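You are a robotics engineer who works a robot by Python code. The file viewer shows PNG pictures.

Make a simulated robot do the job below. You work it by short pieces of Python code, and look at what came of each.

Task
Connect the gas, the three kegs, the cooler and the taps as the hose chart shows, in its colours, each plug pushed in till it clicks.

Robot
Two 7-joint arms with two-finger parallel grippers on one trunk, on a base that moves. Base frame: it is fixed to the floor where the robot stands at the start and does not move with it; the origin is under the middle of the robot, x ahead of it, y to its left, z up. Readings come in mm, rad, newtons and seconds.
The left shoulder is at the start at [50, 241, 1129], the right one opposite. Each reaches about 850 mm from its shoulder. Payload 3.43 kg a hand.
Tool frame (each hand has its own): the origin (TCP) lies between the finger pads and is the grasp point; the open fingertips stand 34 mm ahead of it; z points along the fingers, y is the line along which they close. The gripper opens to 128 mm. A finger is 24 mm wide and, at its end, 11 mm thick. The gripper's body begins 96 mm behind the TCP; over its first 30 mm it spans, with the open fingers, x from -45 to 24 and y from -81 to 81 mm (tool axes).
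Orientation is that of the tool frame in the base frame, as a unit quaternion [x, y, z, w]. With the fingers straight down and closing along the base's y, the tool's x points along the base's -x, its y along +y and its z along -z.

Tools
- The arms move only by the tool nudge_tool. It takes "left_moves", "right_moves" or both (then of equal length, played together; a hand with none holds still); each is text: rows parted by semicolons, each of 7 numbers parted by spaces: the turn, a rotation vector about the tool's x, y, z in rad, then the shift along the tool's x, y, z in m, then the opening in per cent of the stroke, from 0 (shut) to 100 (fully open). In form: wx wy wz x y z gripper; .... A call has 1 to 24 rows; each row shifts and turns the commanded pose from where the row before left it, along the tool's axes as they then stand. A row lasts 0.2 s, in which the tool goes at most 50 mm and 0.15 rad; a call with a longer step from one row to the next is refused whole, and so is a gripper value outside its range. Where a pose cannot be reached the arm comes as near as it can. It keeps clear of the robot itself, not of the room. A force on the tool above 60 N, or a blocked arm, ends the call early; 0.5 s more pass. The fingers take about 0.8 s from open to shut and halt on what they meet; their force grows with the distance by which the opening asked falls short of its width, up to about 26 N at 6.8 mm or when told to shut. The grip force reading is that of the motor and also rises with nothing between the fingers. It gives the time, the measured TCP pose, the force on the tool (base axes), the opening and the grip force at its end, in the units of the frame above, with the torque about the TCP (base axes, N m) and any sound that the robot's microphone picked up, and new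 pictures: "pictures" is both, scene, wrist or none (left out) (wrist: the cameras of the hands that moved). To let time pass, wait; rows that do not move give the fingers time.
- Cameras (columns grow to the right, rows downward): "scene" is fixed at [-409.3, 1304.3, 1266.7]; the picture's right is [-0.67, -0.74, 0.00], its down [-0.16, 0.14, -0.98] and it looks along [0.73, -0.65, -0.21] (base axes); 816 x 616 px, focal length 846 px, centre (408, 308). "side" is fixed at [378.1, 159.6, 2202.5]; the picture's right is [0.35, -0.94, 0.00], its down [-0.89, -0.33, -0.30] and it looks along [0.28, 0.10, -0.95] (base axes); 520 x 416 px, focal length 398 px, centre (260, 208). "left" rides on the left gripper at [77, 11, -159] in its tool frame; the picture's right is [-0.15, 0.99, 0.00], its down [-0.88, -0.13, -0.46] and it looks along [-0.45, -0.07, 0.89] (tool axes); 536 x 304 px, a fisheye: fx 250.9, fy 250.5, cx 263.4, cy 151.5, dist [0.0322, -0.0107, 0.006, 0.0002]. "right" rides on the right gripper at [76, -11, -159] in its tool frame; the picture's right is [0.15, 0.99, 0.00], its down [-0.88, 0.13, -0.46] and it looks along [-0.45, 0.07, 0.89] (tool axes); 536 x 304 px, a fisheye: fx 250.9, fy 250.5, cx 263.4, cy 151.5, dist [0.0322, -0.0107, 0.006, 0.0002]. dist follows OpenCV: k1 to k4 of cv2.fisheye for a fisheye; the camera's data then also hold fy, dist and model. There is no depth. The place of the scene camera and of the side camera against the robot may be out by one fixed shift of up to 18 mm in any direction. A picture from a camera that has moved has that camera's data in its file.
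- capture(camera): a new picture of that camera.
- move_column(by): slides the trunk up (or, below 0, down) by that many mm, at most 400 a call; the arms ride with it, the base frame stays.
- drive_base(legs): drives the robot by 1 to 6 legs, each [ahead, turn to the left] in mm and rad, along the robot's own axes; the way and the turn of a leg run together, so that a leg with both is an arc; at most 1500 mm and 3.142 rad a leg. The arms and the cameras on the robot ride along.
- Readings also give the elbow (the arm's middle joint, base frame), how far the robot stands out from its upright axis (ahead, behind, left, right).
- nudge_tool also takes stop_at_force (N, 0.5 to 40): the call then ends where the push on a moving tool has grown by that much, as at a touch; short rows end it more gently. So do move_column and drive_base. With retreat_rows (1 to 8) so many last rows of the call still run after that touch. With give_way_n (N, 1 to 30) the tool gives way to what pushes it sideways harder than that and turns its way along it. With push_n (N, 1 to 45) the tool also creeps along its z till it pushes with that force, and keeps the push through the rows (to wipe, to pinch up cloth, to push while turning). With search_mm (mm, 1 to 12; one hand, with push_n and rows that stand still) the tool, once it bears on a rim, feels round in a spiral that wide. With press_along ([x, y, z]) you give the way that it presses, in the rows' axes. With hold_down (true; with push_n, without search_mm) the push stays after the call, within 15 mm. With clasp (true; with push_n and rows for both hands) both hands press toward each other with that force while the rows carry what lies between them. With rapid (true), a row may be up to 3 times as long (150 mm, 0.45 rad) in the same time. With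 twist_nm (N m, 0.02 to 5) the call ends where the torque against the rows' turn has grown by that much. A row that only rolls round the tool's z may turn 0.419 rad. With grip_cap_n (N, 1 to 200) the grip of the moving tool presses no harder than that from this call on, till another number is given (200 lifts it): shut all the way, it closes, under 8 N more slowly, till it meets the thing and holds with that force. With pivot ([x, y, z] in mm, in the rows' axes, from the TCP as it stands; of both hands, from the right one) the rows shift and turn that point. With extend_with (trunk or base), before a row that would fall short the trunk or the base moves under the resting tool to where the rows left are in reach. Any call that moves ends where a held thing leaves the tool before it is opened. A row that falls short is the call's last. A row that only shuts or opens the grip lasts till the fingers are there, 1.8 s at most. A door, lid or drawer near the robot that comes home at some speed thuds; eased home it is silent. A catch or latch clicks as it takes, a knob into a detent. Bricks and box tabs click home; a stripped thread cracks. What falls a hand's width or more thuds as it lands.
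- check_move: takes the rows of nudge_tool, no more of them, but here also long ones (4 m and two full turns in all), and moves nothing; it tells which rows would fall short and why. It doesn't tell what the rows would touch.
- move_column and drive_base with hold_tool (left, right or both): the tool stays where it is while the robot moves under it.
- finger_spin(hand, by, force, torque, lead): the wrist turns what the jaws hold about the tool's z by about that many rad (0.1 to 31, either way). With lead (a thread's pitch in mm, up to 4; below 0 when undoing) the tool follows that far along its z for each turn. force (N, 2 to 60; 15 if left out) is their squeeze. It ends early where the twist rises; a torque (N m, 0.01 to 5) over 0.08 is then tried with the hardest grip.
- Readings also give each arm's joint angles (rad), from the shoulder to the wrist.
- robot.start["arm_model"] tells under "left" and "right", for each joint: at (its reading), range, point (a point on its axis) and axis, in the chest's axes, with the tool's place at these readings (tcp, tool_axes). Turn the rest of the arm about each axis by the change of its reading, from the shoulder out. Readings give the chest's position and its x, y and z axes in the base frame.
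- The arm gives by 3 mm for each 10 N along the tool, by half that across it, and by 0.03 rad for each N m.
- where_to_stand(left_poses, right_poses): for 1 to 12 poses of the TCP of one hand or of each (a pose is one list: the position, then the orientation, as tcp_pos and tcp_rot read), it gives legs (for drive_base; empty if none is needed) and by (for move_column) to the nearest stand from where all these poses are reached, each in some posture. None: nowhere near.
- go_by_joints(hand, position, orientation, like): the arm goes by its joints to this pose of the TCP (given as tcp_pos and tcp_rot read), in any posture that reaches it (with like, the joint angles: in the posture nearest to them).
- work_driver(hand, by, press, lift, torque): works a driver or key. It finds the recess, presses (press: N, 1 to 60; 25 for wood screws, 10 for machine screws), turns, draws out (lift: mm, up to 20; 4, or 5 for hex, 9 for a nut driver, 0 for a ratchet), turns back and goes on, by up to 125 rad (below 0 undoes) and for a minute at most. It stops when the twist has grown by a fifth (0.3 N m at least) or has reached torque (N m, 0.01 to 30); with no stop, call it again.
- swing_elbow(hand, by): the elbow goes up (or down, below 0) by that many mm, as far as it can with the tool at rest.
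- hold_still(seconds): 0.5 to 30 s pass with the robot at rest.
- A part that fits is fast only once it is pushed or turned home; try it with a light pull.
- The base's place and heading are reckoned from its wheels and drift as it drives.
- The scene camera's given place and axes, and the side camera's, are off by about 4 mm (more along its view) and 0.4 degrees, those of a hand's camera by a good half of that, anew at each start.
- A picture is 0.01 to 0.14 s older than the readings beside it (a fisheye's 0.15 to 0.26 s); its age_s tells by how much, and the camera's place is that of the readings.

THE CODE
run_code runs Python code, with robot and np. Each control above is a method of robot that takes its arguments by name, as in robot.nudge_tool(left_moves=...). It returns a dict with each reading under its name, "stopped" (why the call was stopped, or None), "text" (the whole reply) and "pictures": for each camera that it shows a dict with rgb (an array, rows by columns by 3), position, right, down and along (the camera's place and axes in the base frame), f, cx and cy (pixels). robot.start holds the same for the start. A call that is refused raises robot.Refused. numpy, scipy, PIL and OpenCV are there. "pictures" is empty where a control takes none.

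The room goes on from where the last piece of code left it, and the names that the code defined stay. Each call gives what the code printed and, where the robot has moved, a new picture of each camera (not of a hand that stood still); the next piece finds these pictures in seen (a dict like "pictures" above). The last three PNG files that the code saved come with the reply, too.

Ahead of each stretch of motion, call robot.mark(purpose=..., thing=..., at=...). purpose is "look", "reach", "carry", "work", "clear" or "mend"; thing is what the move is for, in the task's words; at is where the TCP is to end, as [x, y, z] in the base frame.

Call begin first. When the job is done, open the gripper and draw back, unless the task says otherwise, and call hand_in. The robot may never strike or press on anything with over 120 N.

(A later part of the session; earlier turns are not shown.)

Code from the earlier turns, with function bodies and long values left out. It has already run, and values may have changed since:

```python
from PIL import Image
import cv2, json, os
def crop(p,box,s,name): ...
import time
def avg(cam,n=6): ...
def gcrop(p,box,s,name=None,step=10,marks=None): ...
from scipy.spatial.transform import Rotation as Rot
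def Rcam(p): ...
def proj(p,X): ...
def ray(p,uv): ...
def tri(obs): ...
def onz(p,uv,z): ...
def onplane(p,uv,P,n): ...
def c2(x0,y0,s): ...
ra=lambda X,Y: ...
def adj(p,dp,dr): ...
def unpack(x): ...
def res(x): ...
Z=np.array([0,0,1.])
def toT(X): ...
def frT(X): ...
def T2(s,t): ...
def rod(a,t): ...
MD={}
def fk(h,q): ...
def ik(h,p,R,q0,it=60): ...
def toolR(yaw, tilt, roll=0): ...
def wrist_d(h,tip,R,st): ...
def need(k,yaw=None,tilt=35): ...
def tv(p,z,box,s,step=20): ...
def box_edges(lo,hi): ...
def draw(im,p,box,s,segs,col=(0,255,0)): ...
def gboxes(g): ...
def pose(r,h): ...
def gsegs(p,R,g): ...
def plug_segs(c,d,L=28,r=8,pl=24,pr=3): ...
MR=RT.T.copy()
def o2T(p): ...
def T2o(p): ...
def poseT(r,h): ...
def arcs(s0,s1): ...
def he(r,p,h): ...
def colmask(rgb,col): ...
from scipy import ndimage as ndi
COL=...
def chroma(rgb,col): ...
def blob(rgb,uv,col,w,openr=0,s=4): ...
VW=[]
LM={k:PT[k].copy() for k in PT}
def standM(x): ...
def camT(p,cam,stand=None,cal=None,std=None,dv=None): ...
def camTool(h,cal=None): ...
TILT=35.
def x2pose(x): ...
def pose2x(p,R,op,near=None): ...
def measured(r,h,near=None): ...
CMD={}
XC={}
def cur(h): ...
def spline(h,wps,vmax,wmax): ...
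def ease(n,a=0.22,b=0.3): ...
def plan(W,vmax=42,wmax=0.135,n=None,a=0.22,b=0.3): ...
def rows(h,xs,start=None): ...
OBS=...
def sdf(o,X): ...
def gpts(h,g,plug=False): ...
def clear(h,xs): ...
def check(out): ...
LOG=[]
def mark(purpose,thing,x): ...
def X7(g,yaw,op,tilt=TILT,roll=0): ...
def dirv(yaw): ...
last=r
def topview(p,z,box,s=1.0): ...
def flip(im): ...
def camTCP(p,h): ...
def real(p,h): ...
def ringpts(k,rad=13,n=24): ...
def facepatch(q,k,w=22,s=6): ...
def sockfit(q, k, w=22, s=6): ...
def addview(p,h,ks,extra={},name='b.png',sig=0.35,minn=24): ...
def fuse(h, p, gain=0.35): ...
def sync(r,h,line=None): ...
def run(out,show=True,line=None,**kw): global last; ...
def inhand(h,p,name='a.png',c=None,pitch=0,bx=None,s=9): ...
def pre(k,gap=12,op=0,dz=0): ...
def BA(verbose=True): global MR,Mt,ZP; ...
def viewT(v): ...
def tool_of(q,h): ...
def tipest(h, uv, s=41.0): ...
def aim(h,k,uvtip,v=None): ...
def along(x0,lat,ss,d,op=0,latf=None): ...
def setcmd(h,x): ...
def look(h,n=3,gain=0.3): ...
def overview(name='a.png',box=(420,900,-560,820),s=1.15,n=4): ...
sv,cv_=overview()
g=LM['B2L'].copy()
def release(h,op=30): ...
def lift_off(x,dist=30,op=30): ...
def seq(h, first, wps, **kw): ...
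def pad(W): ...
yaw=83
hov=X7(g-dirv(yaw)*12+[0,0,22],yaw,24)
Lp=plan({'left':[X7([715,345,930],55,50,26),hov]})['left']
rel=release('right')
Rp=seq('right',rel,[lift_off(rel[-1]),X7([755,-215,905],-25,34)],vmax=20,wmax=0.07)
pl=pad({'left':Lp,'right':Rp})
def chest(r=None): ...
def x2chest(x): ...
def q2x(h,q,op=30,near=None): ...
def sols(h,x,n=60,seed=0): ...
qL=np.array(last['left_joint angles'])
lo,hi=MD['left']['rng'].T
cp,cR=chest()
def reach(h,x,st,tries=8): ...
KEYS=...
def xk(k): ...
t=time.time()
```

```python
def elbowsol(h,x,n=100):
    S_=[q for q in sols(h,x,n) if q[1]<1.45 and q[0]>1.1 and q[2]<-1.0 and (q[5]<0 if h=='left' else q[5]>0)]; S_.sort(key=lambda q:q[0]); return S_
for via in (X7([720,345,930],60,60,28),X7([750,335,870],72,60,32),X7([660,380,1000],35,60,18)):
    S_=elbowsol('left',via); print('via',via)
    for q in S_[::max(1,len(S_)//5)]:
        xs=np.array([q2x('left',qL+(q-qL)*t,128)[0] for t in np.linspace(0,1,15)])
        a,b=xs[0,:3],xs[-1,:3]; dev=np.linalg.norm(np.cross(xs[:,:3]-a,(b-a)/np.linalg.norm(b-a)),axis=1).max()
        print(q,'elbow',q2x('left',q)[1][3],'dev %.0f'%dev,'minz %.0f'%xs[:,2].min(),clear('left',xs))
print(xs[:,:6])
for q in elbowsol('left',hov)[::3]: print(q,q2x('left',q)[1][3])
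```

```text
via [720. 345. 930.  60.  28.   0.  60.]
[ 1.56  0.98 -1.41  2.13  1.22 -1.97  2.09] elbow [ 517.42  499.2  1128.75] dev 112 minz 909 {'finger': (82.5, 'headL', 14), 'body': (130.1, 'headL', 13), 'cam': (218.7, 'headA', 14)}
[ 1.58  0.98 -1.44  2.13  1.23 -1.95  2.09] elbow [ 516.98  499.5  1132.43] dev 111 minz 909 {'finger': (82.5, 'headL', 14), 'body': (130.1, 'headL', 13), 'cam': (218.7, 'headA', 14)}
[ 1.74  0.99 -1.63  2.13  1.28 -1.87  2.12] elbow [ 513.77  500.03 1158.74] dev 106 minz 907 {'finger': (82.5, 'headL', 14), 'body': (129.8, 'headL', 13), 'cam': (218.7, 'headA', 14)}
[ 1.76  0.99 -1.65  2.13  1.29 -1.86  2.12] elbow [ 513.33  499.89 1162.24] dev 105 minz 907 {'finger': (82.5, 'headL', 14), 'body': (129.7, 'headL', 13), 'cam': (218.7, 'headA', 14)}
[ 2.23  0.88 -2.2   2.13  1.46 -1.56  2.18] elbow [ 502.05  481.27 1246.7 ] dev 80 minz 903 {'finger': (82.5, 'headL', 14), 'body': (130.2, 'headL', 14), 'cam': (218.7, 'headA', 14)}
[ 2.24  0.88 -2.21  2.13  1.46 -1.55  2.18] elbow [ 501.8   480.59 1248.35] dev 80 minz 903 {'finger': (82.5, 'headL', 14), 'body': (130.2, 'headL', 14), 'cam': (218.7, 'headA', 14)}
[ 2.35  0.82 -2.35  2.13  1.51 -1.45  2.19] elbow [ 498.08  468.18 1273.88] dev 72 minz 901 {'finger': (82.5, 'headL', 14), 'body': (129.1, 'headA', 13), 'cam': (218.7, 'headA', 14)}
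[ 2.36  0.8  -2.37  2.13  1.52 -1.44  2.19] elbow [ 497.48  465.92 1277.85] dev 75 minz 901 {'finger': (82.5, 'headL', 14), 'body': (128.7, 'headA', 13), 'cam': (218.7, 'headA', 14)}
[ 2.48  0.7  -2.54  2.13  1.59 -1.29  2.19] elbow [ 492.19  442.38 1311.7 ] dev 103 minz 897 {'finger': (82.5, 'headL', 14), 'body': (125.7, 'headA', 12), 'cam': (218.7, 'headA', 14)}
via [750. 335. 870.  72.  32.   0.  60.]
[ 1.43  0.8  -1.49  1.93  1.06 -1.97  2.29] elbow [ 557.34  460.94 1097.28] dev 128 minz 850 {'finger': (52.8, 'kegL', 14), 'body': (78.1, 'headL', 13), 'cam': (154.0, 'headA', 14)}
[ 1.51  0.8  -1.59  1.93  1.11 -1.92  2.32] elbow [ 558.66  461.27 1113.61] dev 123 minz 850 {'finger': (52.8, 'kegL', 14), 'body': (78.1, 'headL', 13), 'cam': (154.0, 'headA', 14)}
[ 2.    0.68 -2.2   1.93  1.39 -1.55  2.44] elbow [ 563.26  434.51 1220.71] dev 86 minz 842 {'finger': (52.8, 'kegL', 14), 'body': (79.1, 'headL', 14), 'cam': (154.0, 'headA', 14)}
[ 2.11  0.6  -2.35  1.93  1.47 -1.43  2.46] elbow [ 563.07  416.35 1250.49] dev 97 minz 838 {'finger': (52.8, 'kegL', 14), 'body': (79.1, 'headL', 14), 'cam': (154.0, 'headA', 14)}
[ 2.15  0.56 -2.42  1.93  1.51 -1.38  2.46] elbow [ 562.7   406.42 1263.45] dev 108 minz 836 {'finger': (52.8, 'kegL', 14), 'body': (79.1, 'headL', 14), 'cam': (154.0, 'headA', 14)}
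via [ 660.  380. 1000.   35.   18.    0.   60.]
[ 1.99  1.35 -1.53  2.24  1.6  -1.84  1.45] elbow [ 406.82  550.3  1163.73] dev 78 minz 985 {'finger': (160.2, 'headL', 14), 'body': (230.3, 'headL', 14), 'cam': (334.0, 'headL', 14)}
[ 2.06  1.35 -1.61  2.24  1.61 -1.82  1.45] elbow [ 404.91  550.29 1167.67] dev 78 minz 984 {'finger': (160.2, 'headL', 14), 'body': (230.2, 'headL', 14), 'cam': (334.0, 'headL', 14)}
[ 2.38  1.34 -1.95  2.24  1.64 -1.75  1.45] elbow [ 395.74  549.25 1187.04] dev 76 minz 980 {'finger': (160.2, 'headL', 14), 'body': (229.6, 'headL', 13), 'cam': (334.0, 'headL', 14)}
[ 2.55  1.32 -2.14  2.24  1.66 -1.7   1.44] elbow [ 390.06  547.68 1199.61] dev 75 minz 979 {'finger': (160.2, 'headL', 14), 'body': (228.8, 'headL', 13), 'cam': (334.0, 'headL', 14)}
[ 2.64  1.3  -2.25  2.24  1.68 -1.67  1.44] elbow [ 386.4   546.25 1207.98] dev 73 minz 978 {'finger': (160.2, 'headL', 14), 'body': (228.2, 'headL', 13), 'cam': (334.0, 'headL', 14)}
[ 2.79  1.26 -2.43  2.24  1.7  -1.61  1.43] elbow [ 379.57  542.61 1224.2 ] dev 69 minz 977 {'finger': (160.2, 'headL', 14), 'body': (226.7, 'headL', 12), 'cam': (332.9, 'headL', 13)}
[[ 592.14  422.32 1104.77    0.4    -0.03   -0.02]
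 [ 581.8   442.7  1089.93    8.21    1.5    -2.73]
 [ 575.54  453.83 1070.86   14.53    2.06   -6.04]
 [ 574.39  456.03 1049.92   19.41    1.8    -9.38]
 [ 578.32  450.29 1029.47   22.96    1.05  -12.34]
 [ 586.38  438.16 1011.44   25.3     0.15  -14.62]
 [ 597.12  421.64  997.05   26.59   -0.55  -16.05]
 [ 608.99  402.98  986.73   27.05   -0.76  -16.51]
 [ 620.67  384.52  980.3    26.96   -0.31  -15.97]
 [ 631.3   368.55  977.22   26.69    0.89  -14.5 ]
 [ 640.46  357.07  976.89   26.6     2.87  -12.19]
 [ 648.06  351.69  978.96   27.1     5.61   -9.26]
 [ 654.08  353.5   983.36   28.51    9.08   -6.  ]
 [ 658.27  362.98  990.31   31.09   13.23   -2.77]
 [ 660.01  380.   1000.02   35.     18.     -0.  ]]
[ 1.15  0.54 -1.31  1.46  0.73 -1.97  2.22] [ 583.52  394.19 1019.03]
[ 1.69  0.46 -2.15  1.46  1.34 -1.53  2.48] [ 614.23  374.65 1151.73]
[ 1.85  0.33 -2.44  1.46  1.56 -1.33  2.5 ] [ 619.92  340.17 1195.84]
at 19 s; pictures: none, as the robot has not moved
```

```python
rel=release('right'); Rp=seq('right',rel,[lift_off(rel[-1]),X7([760,-205,890],-30,34)],vmax=30,wmax=0.11); check({'right':Rp})
mark('clear','yellow hose plug in cooler IN C',Rp[-1]); r=run({'right':Rp})
def goj(h,x,like):
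    global last
    p,R=x2pose(x); r=robot.go_by_joints(hand=h,position=[float(v) for v in T2o(p)],orientation=[float(v) for v in Rot.from_matrix(MR.T@R).as_quat()],like=[float(v) for v in like])
    last=r; LOG.append(r); op=XC[h][6]; setcmd(h,x); XC[h][6]=op
    print('t',r['time_s'],r['stopped'],measured(r,h,x),r[h+'_joint angles']); return r
via=X7([720,345,930],60,128,28)
mark('reach','blue hose plug',via); r=goj('left',via,[2.0,0.95,-1.93,2.13,1.37,-1.72,2.15])
yaw=82; g=LM['B2L'].copy(); g[2]=767.2; hov=X7(g-dirv(yaw)*11+[0,0,20],yaw,24)
Lp=plan({'left':[X7([780,328,840],77,24,33),hov]},vmax=28)['left']; Lp[:,6]=24; check({'left':Lp})
```

```text
right 13 rows {'finger': (3.3, 'cooler', 2), 'body': (62.4, 'cooler', 0), 'cam': (163.9, 'cooler', 2)}
every row is in reach
t 22.4 stopped: None {}
  right [ 759.65 -204.03  888.87  -30.3    35.      0.11   34.2 ] err [-0.35  0.97 -1.13 -0.3   0.    0.11] F [-0.05  0.41  0.6 ] grip 0.2
t 26.5 None [719.74 345.43 929.49  59.94  28.03   0.03 127.8 ] [1.929, 0.967, -1.841, 2.129, 1.349, -1.763, 2.149]
left 7 rows {'finger': (40.5, 'kegL', 6), 'body': (9.4, 'headA', 6), 'cam': (71.0, 'kegA', 6)}
every row is in reach
at 26 s; pictures: scene, right, left, side
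```

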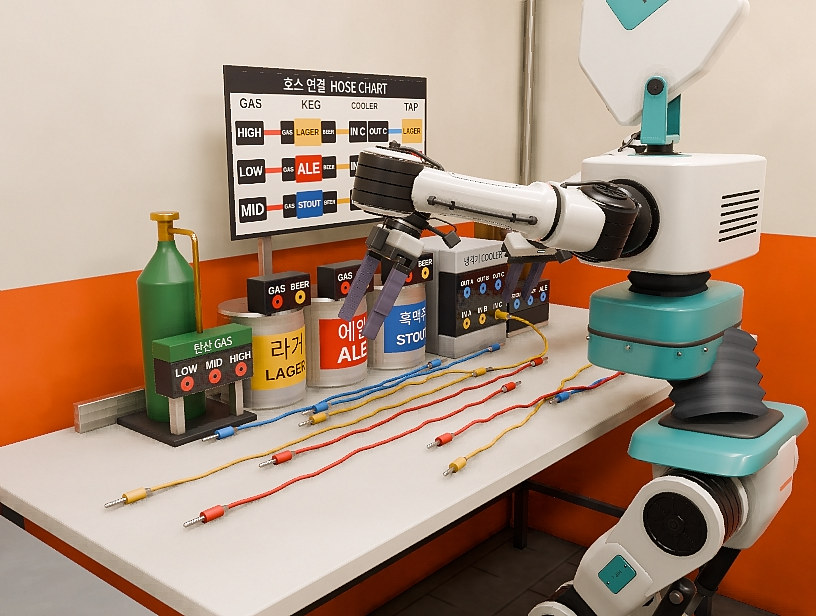

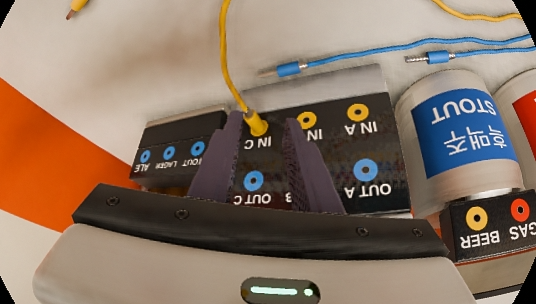

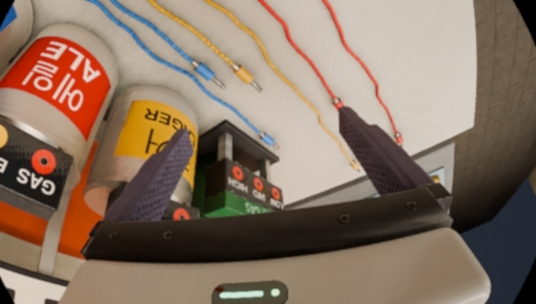

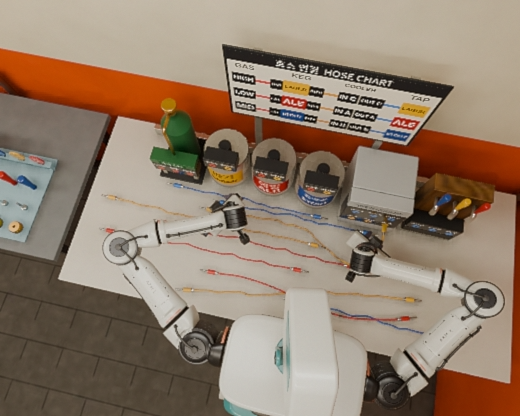

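```python
p,q=look('left'); ex={}
for k in ('B2L','Y1L','B1L'):
    uv=proj(q,LM[k])[0]; ex[k]=blob(q['rgb'],uv,COL[k],16,openr=3); print(k,ex[k]-uv)
addview(p,'left',['AG','HIGH','MID','LOW'],ex,name='b.png')
p,q=look('right'); addview(p,'right',['IA','OA','OC','SB','SG','TA','TL'],name='c.png')
BA()
g=LM['B2L'].copy(); print(g); g[2]=767.2; hov=X7(g-dirv(yaw)*11+[0,0,20],yaw,24)
Lp=plan({'left':[X7([780,328,840],77,24,33),hov]},vmax=22)['left']; Lp[:,6]=24
mark('reach','blue hose plug',hov); r=run({'left':Lp})
def showplug(h,q,c,yw,name='a.png',s=8,w=70,extra=[]):
    cc=proj(q,c)[0].astype(int); bx=(max(cc[0]-w,0),max(cc[1]-w,0),min(cc[0]+w,536),min(cc[1]+w,304))
    im=gcrop(q,bx,s); draw(im,q,bx,s,plug_segs(np.array(c,float),dirv(yw),r=7.5,pl=27)); draw(im,q,bx,s,extra,(255,0,255))
    if name: Image.fromarray(im).save(name)
    print('box',bx,'scale',s); return im
def footprint(x,z=763):
    p_,R=x2pose(x); S=[]
    for sy in (-1,1):
        c=[p_+R@np.array([a,sy*b,34]) for a,b in ((12,x[6]/2),(12,x[6]/2+11),(-12,x[6]/2+11),(-12,x[6]/2))]; S+=[(c[i],c[(i+1)%4]) for i in range(4)]
    return S
p,q=look('left'); _=showplug('left',q,g,90,extra=footprint(X7(g,yaw,22)))
```

```text
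B2L [1.77 1.84]
Y1L [9.68 5.97]
B1L [0.69 1.42]
  AG (array([1.7, 0.4]), np.float64(12.54), 72)
  HIGH (array([0.36, 1.26]), np.float64(12.93), 26)
  MID (array([-1.79,  1.74]), np.float64(12.48), 21)
  LOW (array([-1.44,  1.88]), np.float64(12.31), 23)
  IA (array([-0.62,  1.01]), np.float64(12.12), 72)
  OA (array([-0.46,  1.24]), np.float64(12.11), 72)
  OC (array([-0.34,  1.49]), np.float64(12.01), 69)
  SB (array([0.03, 1.2 ]), np.float64(12.4), 72)
  SG (array([-0.99,  1.08]), np.float64(12.36), 70)
  TA (array([0.  , 1.56]), np.float64(12.09), 39)
  TL (array([-0.07,  1.61]), np.float64(11.99), 55)
cost 105.4 n 462 ZP 768.04 dv [-0.07  0.52 -0.81  0.59  0.68  0.06]
left [ 1.07 -0.58 -1.12 -2.32  0.27 -3.89]
right [-0.66  0.24 -0.21 -2.39  3.78  0.63]
{0: array([0., 0., 0.]), 1: array([-2.17, -1.57, -0.02])}
[811.18 342.73 768.34]
t 28.8 stopped: None {}
  left [810.44 329.85 786.15  81.74  35.23  -0.16  24.  ] err [ 0.78 -1.99 -1.05 -0.26  0.23 -0.16] F [-0.03  0.51  0.3 ] grip 0.2
box (np.int64(193), np.int64(46), np.int64(333), np.int64(186)) scale 8
at 29 s; pictures: scene, left, side, b.png, c.png, a.png
```

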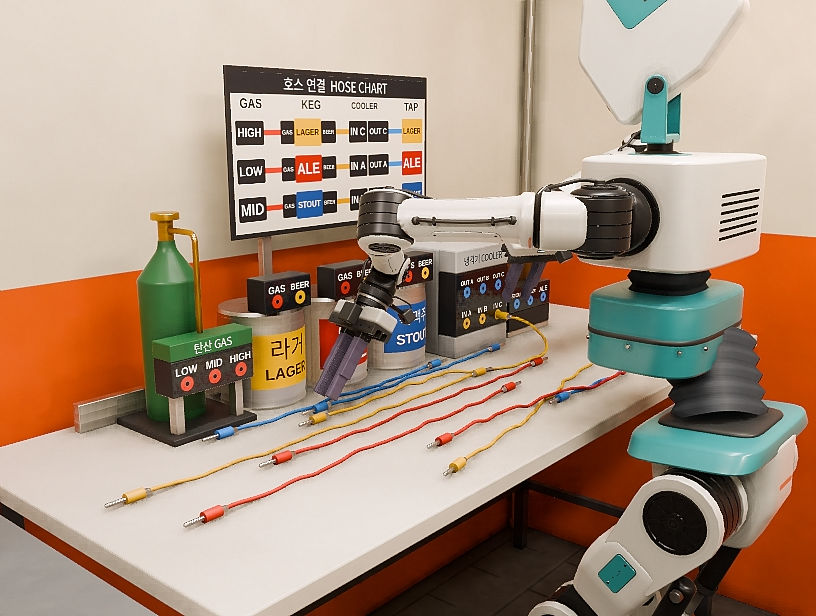

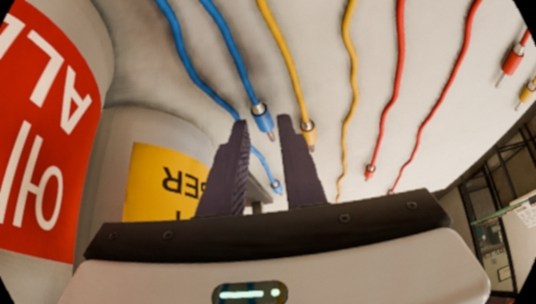

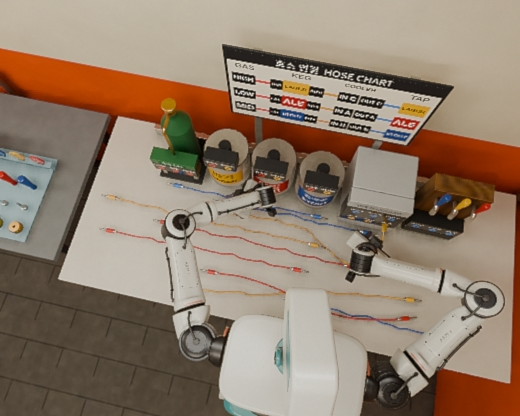

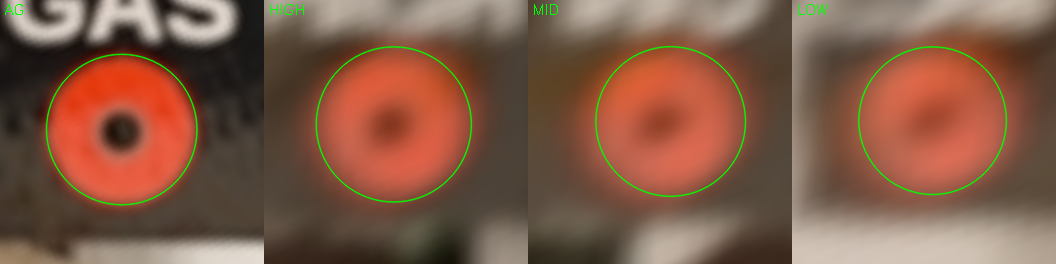

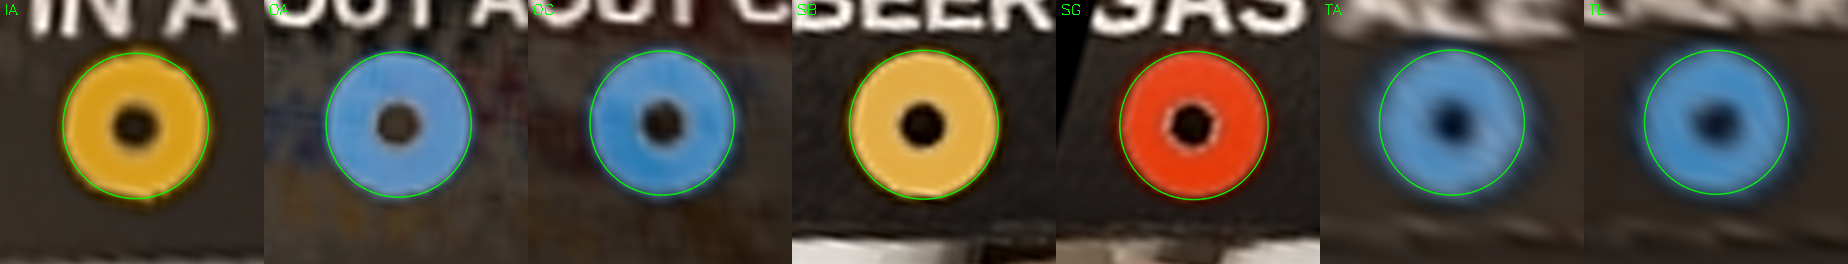

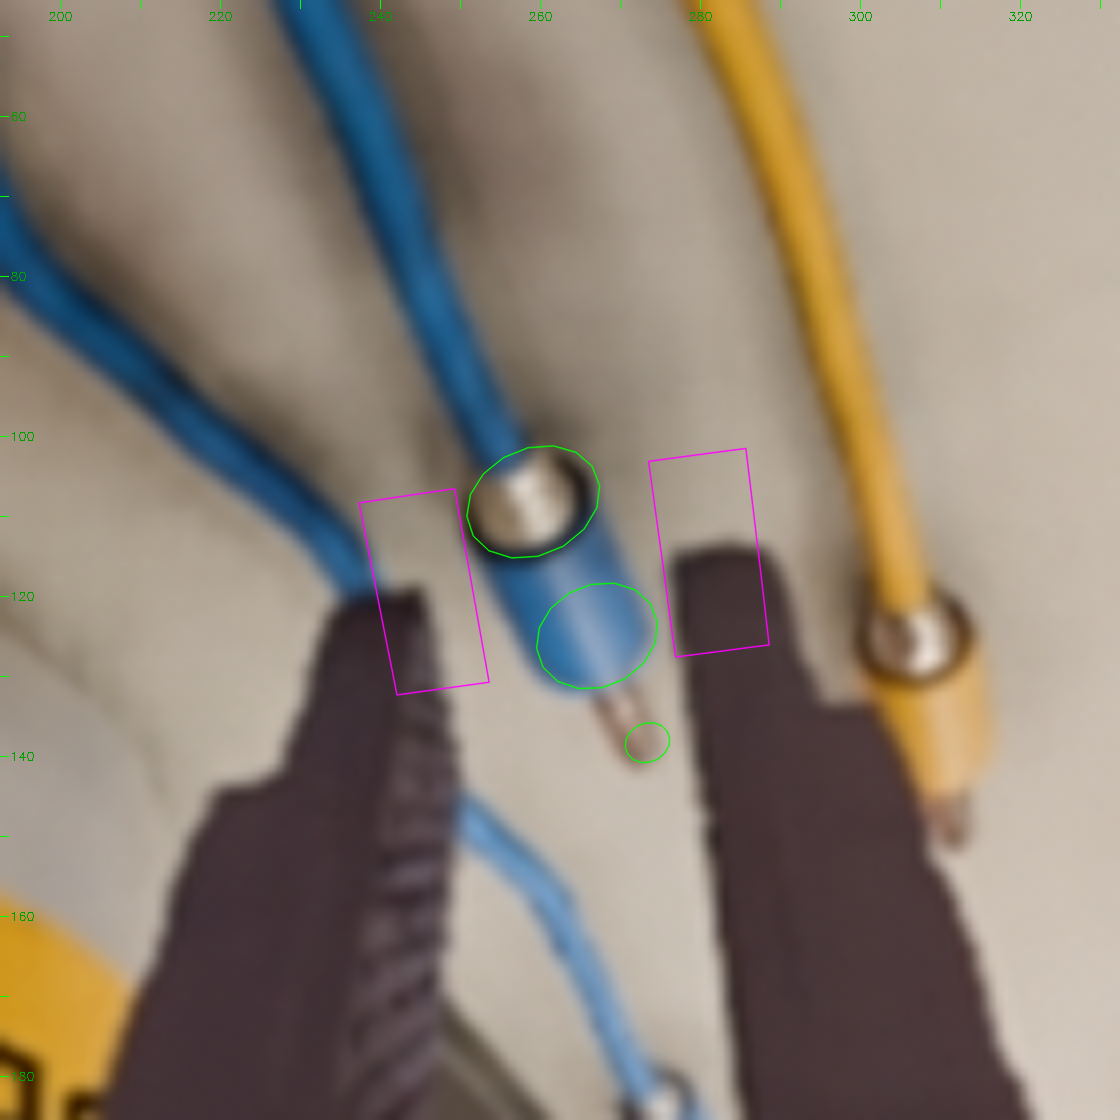

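```python
del VW[-2]['obs']['Y1L']; VW[-2]['sig']=0.5; BA()
ZG=766.8
def descend(W,ops=None,force=4,dz_end=-1.2):
    out={}
    for h,(g,yw) in W.items():
        op=(ops or {}).get(h,26); tl=XC[h][4]; g=np.array([g[0],g[1],ZG if len(g)<3 or g[2]<769.5 else g[2]])
        out[h]=np.array([X7(g-dirv(yw)*a+[0,0,b],yw,op,tl) for a,b in ((6.5,14),(2.5,8.5),(0.5,4),(0,1.2),(0,dz_end),(0,dz_end))])
    return run(out,stop_at_force=force,line=[0,0,1])
def grip(hs,up=0.6):
    out={}
    for h in hs:
        x=cur(h); x[2]+=up; x[6]=0; out[h]=np.array([x]*3)
    return run(out)
q=camT(p,'left'); g=onz(q,(proj(camT(p,'left'),[811.18,342.73,767.2])[0]),767.2); 
g=onz(q,(262.6,116.7),767.4); print(g)
mark('reach','blue hose plug',X7(g,yaw,22)); r=descend({'left':(g,yaw)},{'left':23})
```

```text
cost 47.6 n 460 ZP 767.96 dv [-0.1   0.44 -0.73  0.6   0.6   0.09]
left [ 1.16 -0.67 -0.87 -2.77 -0.12 -3.2 ]
right [-0.63  0.21 -0.18 -2.54  3.57  0.8 ]
{0: array([0., 0., 0.]), 1: array([-2.32, -1.41, -0.26])}
[811.54 342.12 767.4 ]
t 30.4 stopped: None {}
  left [810.9  342.43 766.96  82.16  35.25  -0.13  22.9 ] err [-0.64  0.31  1.36  0.16  0.2  -0.13] F [-0.68  0.19  2.4 ] grip 0.0
at 30 s; pictures: scene, left, side
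```

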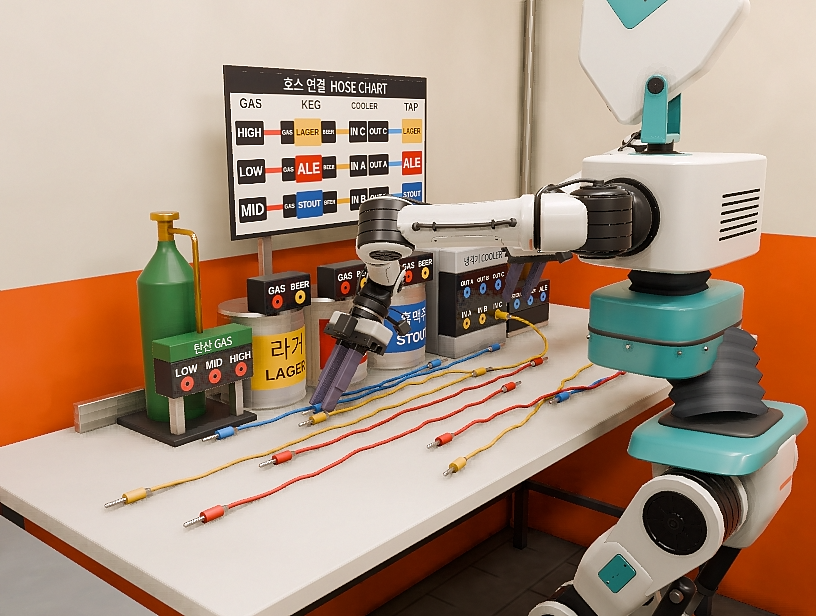

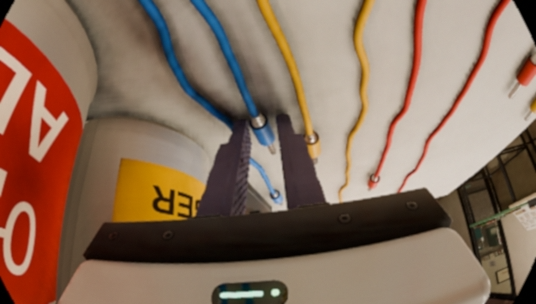

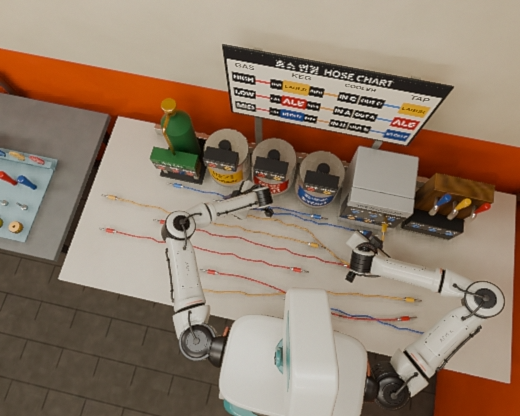

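```python
r=grip(['left']); p,q=look('left'); _=inhand('left',p)
for u in (805,795,785,775):
    for v in (-130,-105,-80,-65):
        print(u,v,[(yw,min(c[0] for c in clear('right',X7([u,v,767],yw,26)).values()),reach('right',X7([u,v,767],yw,26),(280,12,0.5,1129)) is not None) for yw in (-82,-75,-68)])
```

```text
t 31.6 stopped: None {'left_mean force': [1.23, -0.61, 2.15], 'right_mean force': [-0.06, -0.12, -0.1]}
  left [812.1  341.58 766.94  82.21  34.9    0.02  14.3 ] err [ 0.56 -0.54  0.74  0.21 -0.16  0.02] F [ 1.86 -1.16  2.1 ] grip 26.0
805 -130 [(-82, 2.3, True), (-75, 4.1, True), (-68, 3.8, True)]
805 -105 [(-82, -0.1, True), (-75, 4.1, True), (-68, 3.8, True)]
805 -80 [(-82, -0.1, True), (-75, 7.7, True), (-68, 11.9, True)]
805 -65 [(-82, -0.6, True), (-75, 5.8, True), (-68, 13.3, True)]
795 -130 [(-82, 12.1, True), (-75, 14.1, True), (-68, 13.8, True)]
795 -105 [(-82, 8.3, True), (-75, 14.1, True), (-68, 13.8, True)]
795 -80 [(-82, 8.3, True), (-75, 16.2, True), (-68, 17.8, True)]
795 -65 [(-82, 8.3, True), (-75, 15.7, True), (-68, 23.2, True)]
785 -130 [(-82, 19.2, True), (-75, 24.1, True), (-68, 23.8, True)]
785 -105 [(-82, 18.3, True), (-75, 24.1, True), (-68, 23.8, True)]
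785 -80 [(-82, 18.3, True), (-75, 25.4, True), (-68, 26.3, True)]
785 -65 [(-82, 18.3, True), (-75, 25.6, True), (-68, 33.2, True)]
775 -130 [(-82, 19.2, True), (-75, 27.4, True), (-68, 33.8, True)]
775 -105 [(-82, 28.2, True), (-75, 34.1, True), (-68, 33.8, True)]
775 -80 [(-82, 28.2, True), (-75, 35.0, True), (-68, 35.6, True)]
775 -65 [(-82, 28.2, True), (-75, 35.6, True), (-68, 42.8, True)]
at 32 s; pictures: scene, left, side, a.png
```

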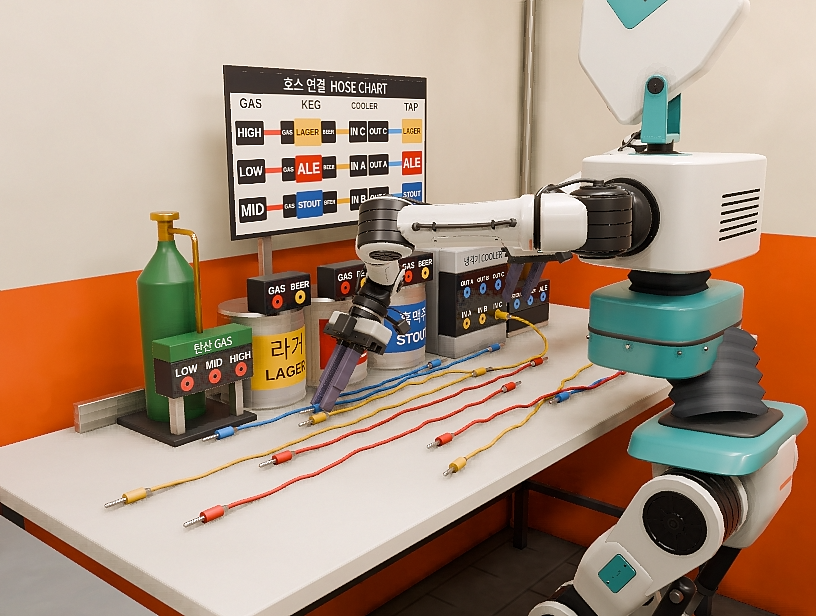

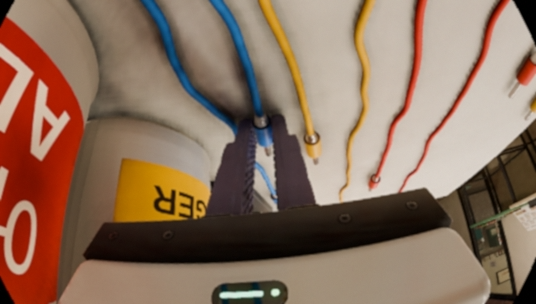

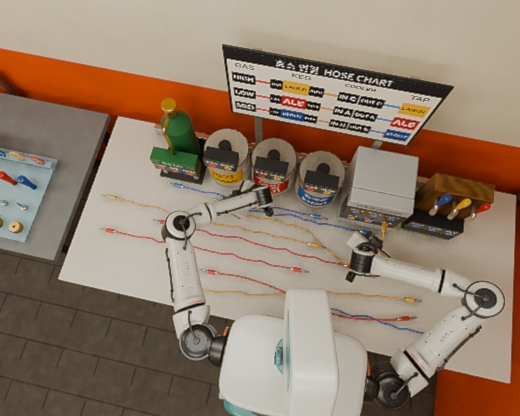

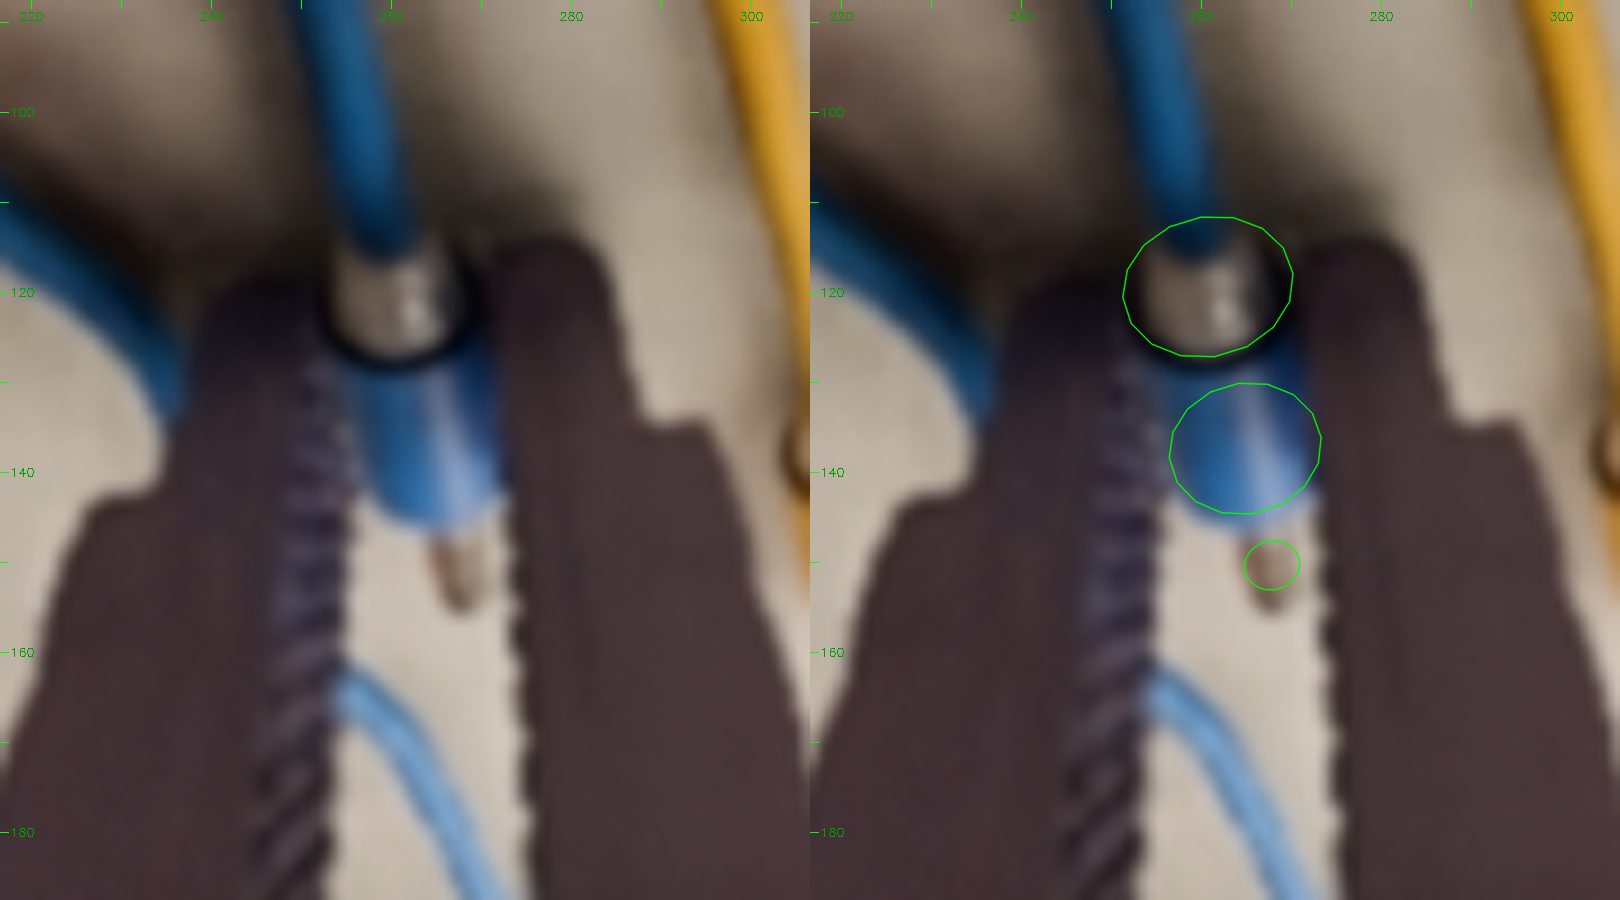

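```python
pl=plan({'left':[X7([795,340,805],82,0),X7([725,345,895],84,0),X7([660,365,950],86,0)],
         'right':[X7([762,-190,880],-38,32),X7([768,-140,850],-60,30),X7([778,-102,812],-73,28)]},vmax=26); check(pl)
mark('carry','blue hose',pl['left'][-1]); r=run(pl)
p,q=look('right'); Image.fromarray(tv(q,767.4,(700,860,-220,40),5)).save('b.png')
```

```text
left 11 rows {'finger': (47.1, 'kegL', 0), 'body': (16.4, 'headA', 0), 'cam': (73.7, 'kegA', 0)}
right 11 rows {'finger': (30.0, 'cooler', 10), 'body': (32.6, 'headS', 10), 'cam': (112.3, 'headS', 10)}
every row is in reach
t 34.2 stopped: None {}
  left [659.84 363.41 949.69  86.    34.75   0.2   14.3 ] err [-0.16 -1.59 -0.31 -0.   -0.25  0.2 ] F [ 0.47 -0.27 -0.3 ] grip 26.1
  right [ 777.94 -102.65  810.73  -73.07   34.87   -0.04   28.4 ] err [-0.06 -0.65 -1.27 -0.07 -0.13 -0.04] F [ 0.07  0.5  -0.2 ] grip 0.0
at 34 s; pictures: scene, right, left, side, b.png
```

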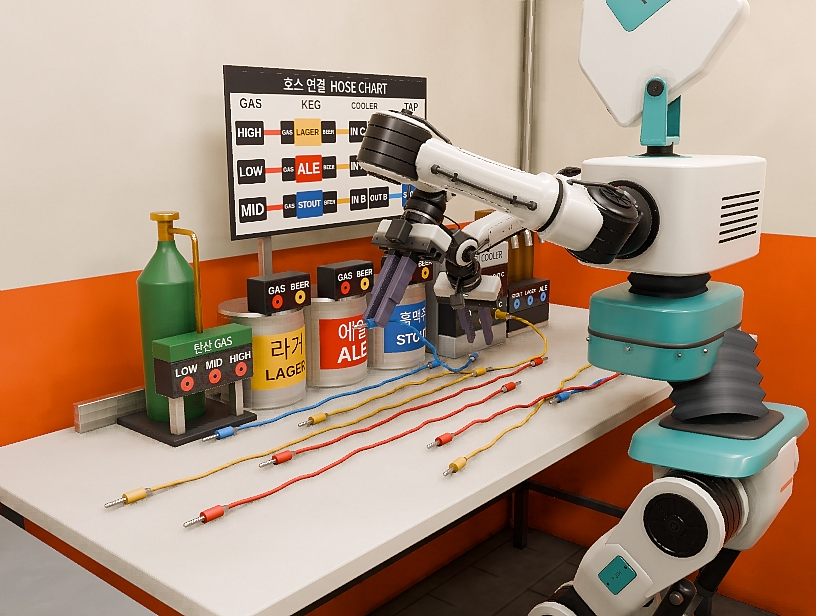

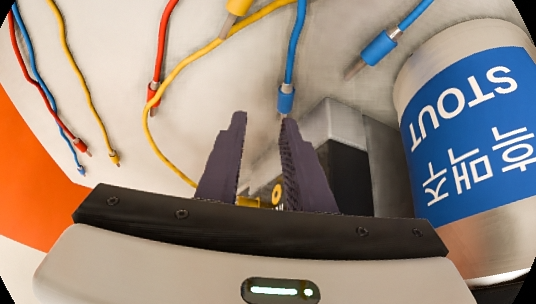

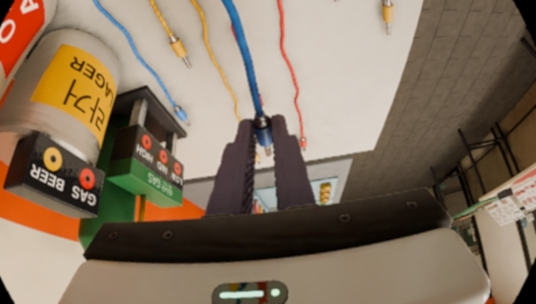

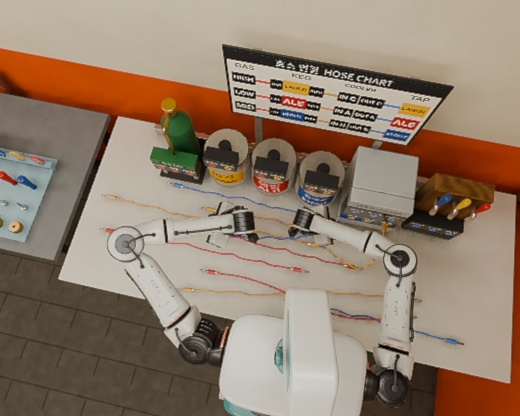

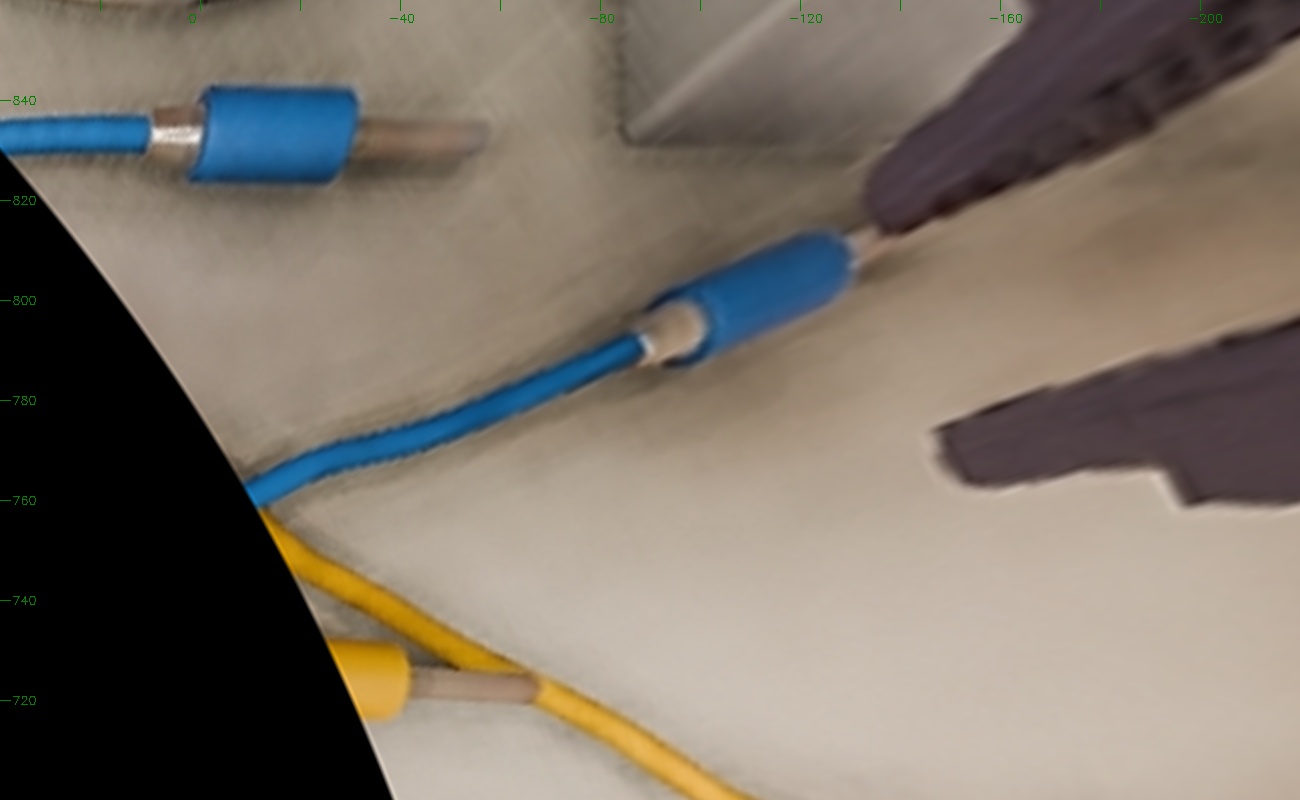

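```python
from scipy.optimize import minimize
def hull(q,c,d,r=7.5,L=14):
    e1=np.cross(d,Z); e1/=np.linalg.norm(e1); e2=np.cross(d,e1); t=np.linspace(0,2*np.pi,28,endpoint=False)
    ring=r*(np.outer(np.cos(t),e1)+np.outer(np.sin(t),e2)); uv=proj(q,np.vstack([c+d*L+ring,c-d*L+ring]))
    return cv2.convexHull(uv.astype(np.float32))[:,0,:].astype(float)
def plugfit(q,c0,yaw0,col,z=767.6):
    rgb=q['rgb'].astype(float); s=rgb.sum(2)+60
    ch=chroma(q['rgb'],col)/s*300; ch=cv2.GaussianBlur(ch,(0,0),0.7)
    def score(x):
        c=np.array([x[0],x[1],z]); d=dirv(x[2]); H=hull(q,c,d); cen=H.mean(0); Hn=np.roll(H,-1,0); Lg=np.linalg.norm(Hn-H,axis=1)
        cum=np.r_[0,np.cumsum(Lg)]; tt=np.linspace(0,cum[-1],90,endpoint=False); i=np.searchsorted(cum,tt,side='right')-1
        pts=H[i]+(Hn[i]-H[i])*((tt-cum[i])/Lg[i])[:,None]; n=(Hn-H)[i][:,::-1]*[1,-1]/Lg[i][:,None]; n*=np.sign(((pts-cen)*n).sum(1))[:,None]
        f=lambda P_:ndi.map_coordinates(ch,[P_[:,1],P_[:,0]],order=1,mode='nearest')
        return -np.mean(f(pts-n*1.0)-f(pts+n*1.0))
    best=None
    for du in (-3,0,3):
        for dv in (-3,0,3):
            x0=np.array([c0[0]+du,c0[1]+dv,yaw0]); o=minimize(score,x0,method='Nelder-Mead',options=dict(initial_simplex=x0+np.vstack([np.zeros(3),np.diag([1.5,1.5,4])]),xatol=0.03,fatol=1e-3))
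            if best is None or o.fun<best.fun: best=o
    print('plug',best.x,'score %.1f'%-best.fun); return np.array([best.x[0],best.x[1],z]),best.x[2]
g,yw=plugfit(q,[801,-110],-68,'B')
_=showplug('right',q,g,yw,extra=footprint(X7(g,yw,24)),w=50,s=10)
for y_ in (yw,yw-5): print(y_,clear('right',X7(g,y_,24)),clear('right',X7(g-dirv(y_)*11+[0,0,20],y_,24)))
```

```text
plug [ 799.88 -108.22  -66.57] score 37.7
box (np.int64(234), np.int64(48), np.int64(334), np.int64(148)) scale 10
-66.57432284878561 {'finger': (9.8, 'cooler', 0), 'body': (24.1, 'headS', 0), 'cam': (109.3, 'kegS', 0)} {'finger': (14.2, 'cooler', 0), 'body': (23.0, 'headS', 0), 'cam': (115.1, 'kegS', 0)}
-71.57432284878561 {'finger': (10.0, 'cooler', 0), 'body': (17.2, 'headS', 0), 'cam': (97.2, 'kegS', 0)} {'finger': (13.4, 'cooler', 0), 'body': (16.3, 'headS', 0), 'cam': (102.1, 'headS', 0)}
at 34 s; pictures: a.png
```

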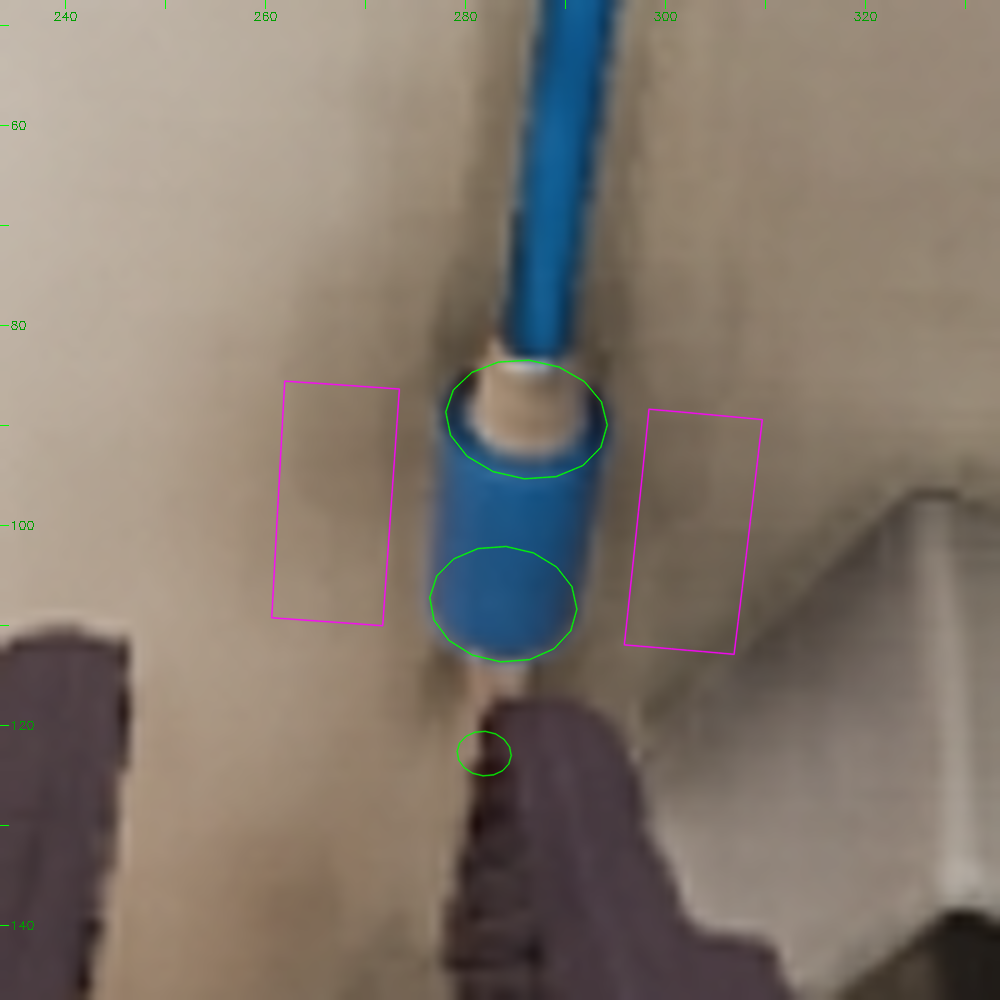

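```python
def pickpath(h,g,yw,op=26,tilt=TILT,z=None,vmax=16):
    g=np.array([g[0],g[1],(ZG-0.7) if z is None else z]); x=cur(h); w=[]
    if x[2]-g[2]>19: w.append(X7(g-dirv(yw)*5+[0,0,15],yw,op,tilt))
    w+=[X7(g-dirv(yw)*1+[0,0,6],yw,op,tilt),X7(g,yw,op,tilt)]
    xs=plan({h:w},vmax=vmax,wmax=0.08,a=0.15,b=0.5)[h]; xs[:,6]=op; return xs
def closing(xs,n=3):
    x=xs[-1].copy(); x[6]=0; x[2]+=0.5; return np.vstack([xs,xs[-1:],[x]*n])
xs=closing(pickpath('right',g,yw,24)); check({'right':xs})
mark('reach','blue hose plug',xs[-1]); r=run({'right':xs})
p,q=look('right'); _=inhand('right',p)
```

```text
right 8 rows {'finger': (9.8, 'cooler', 3), 'body': (22.3, 'headS', 1), 'cam': (109.3, 'kegS', 7)}
every row is in reach
t 37.0 stopped: None {'left_mean force': [0.41, -0.26, -0.26], 'right_mean force': [0.75, 0.85, 2.8]}
  right [ 800.66 -107.3   766.98  -66.5    35.02   -0.04   14.4 ] err [ 0.77  0.92  0.38  0.07  0.02 -0.04] F [0.44 1.05 2.8 ] grip 26.1
at 37 s; pictures: scene, right, side, a.png
```

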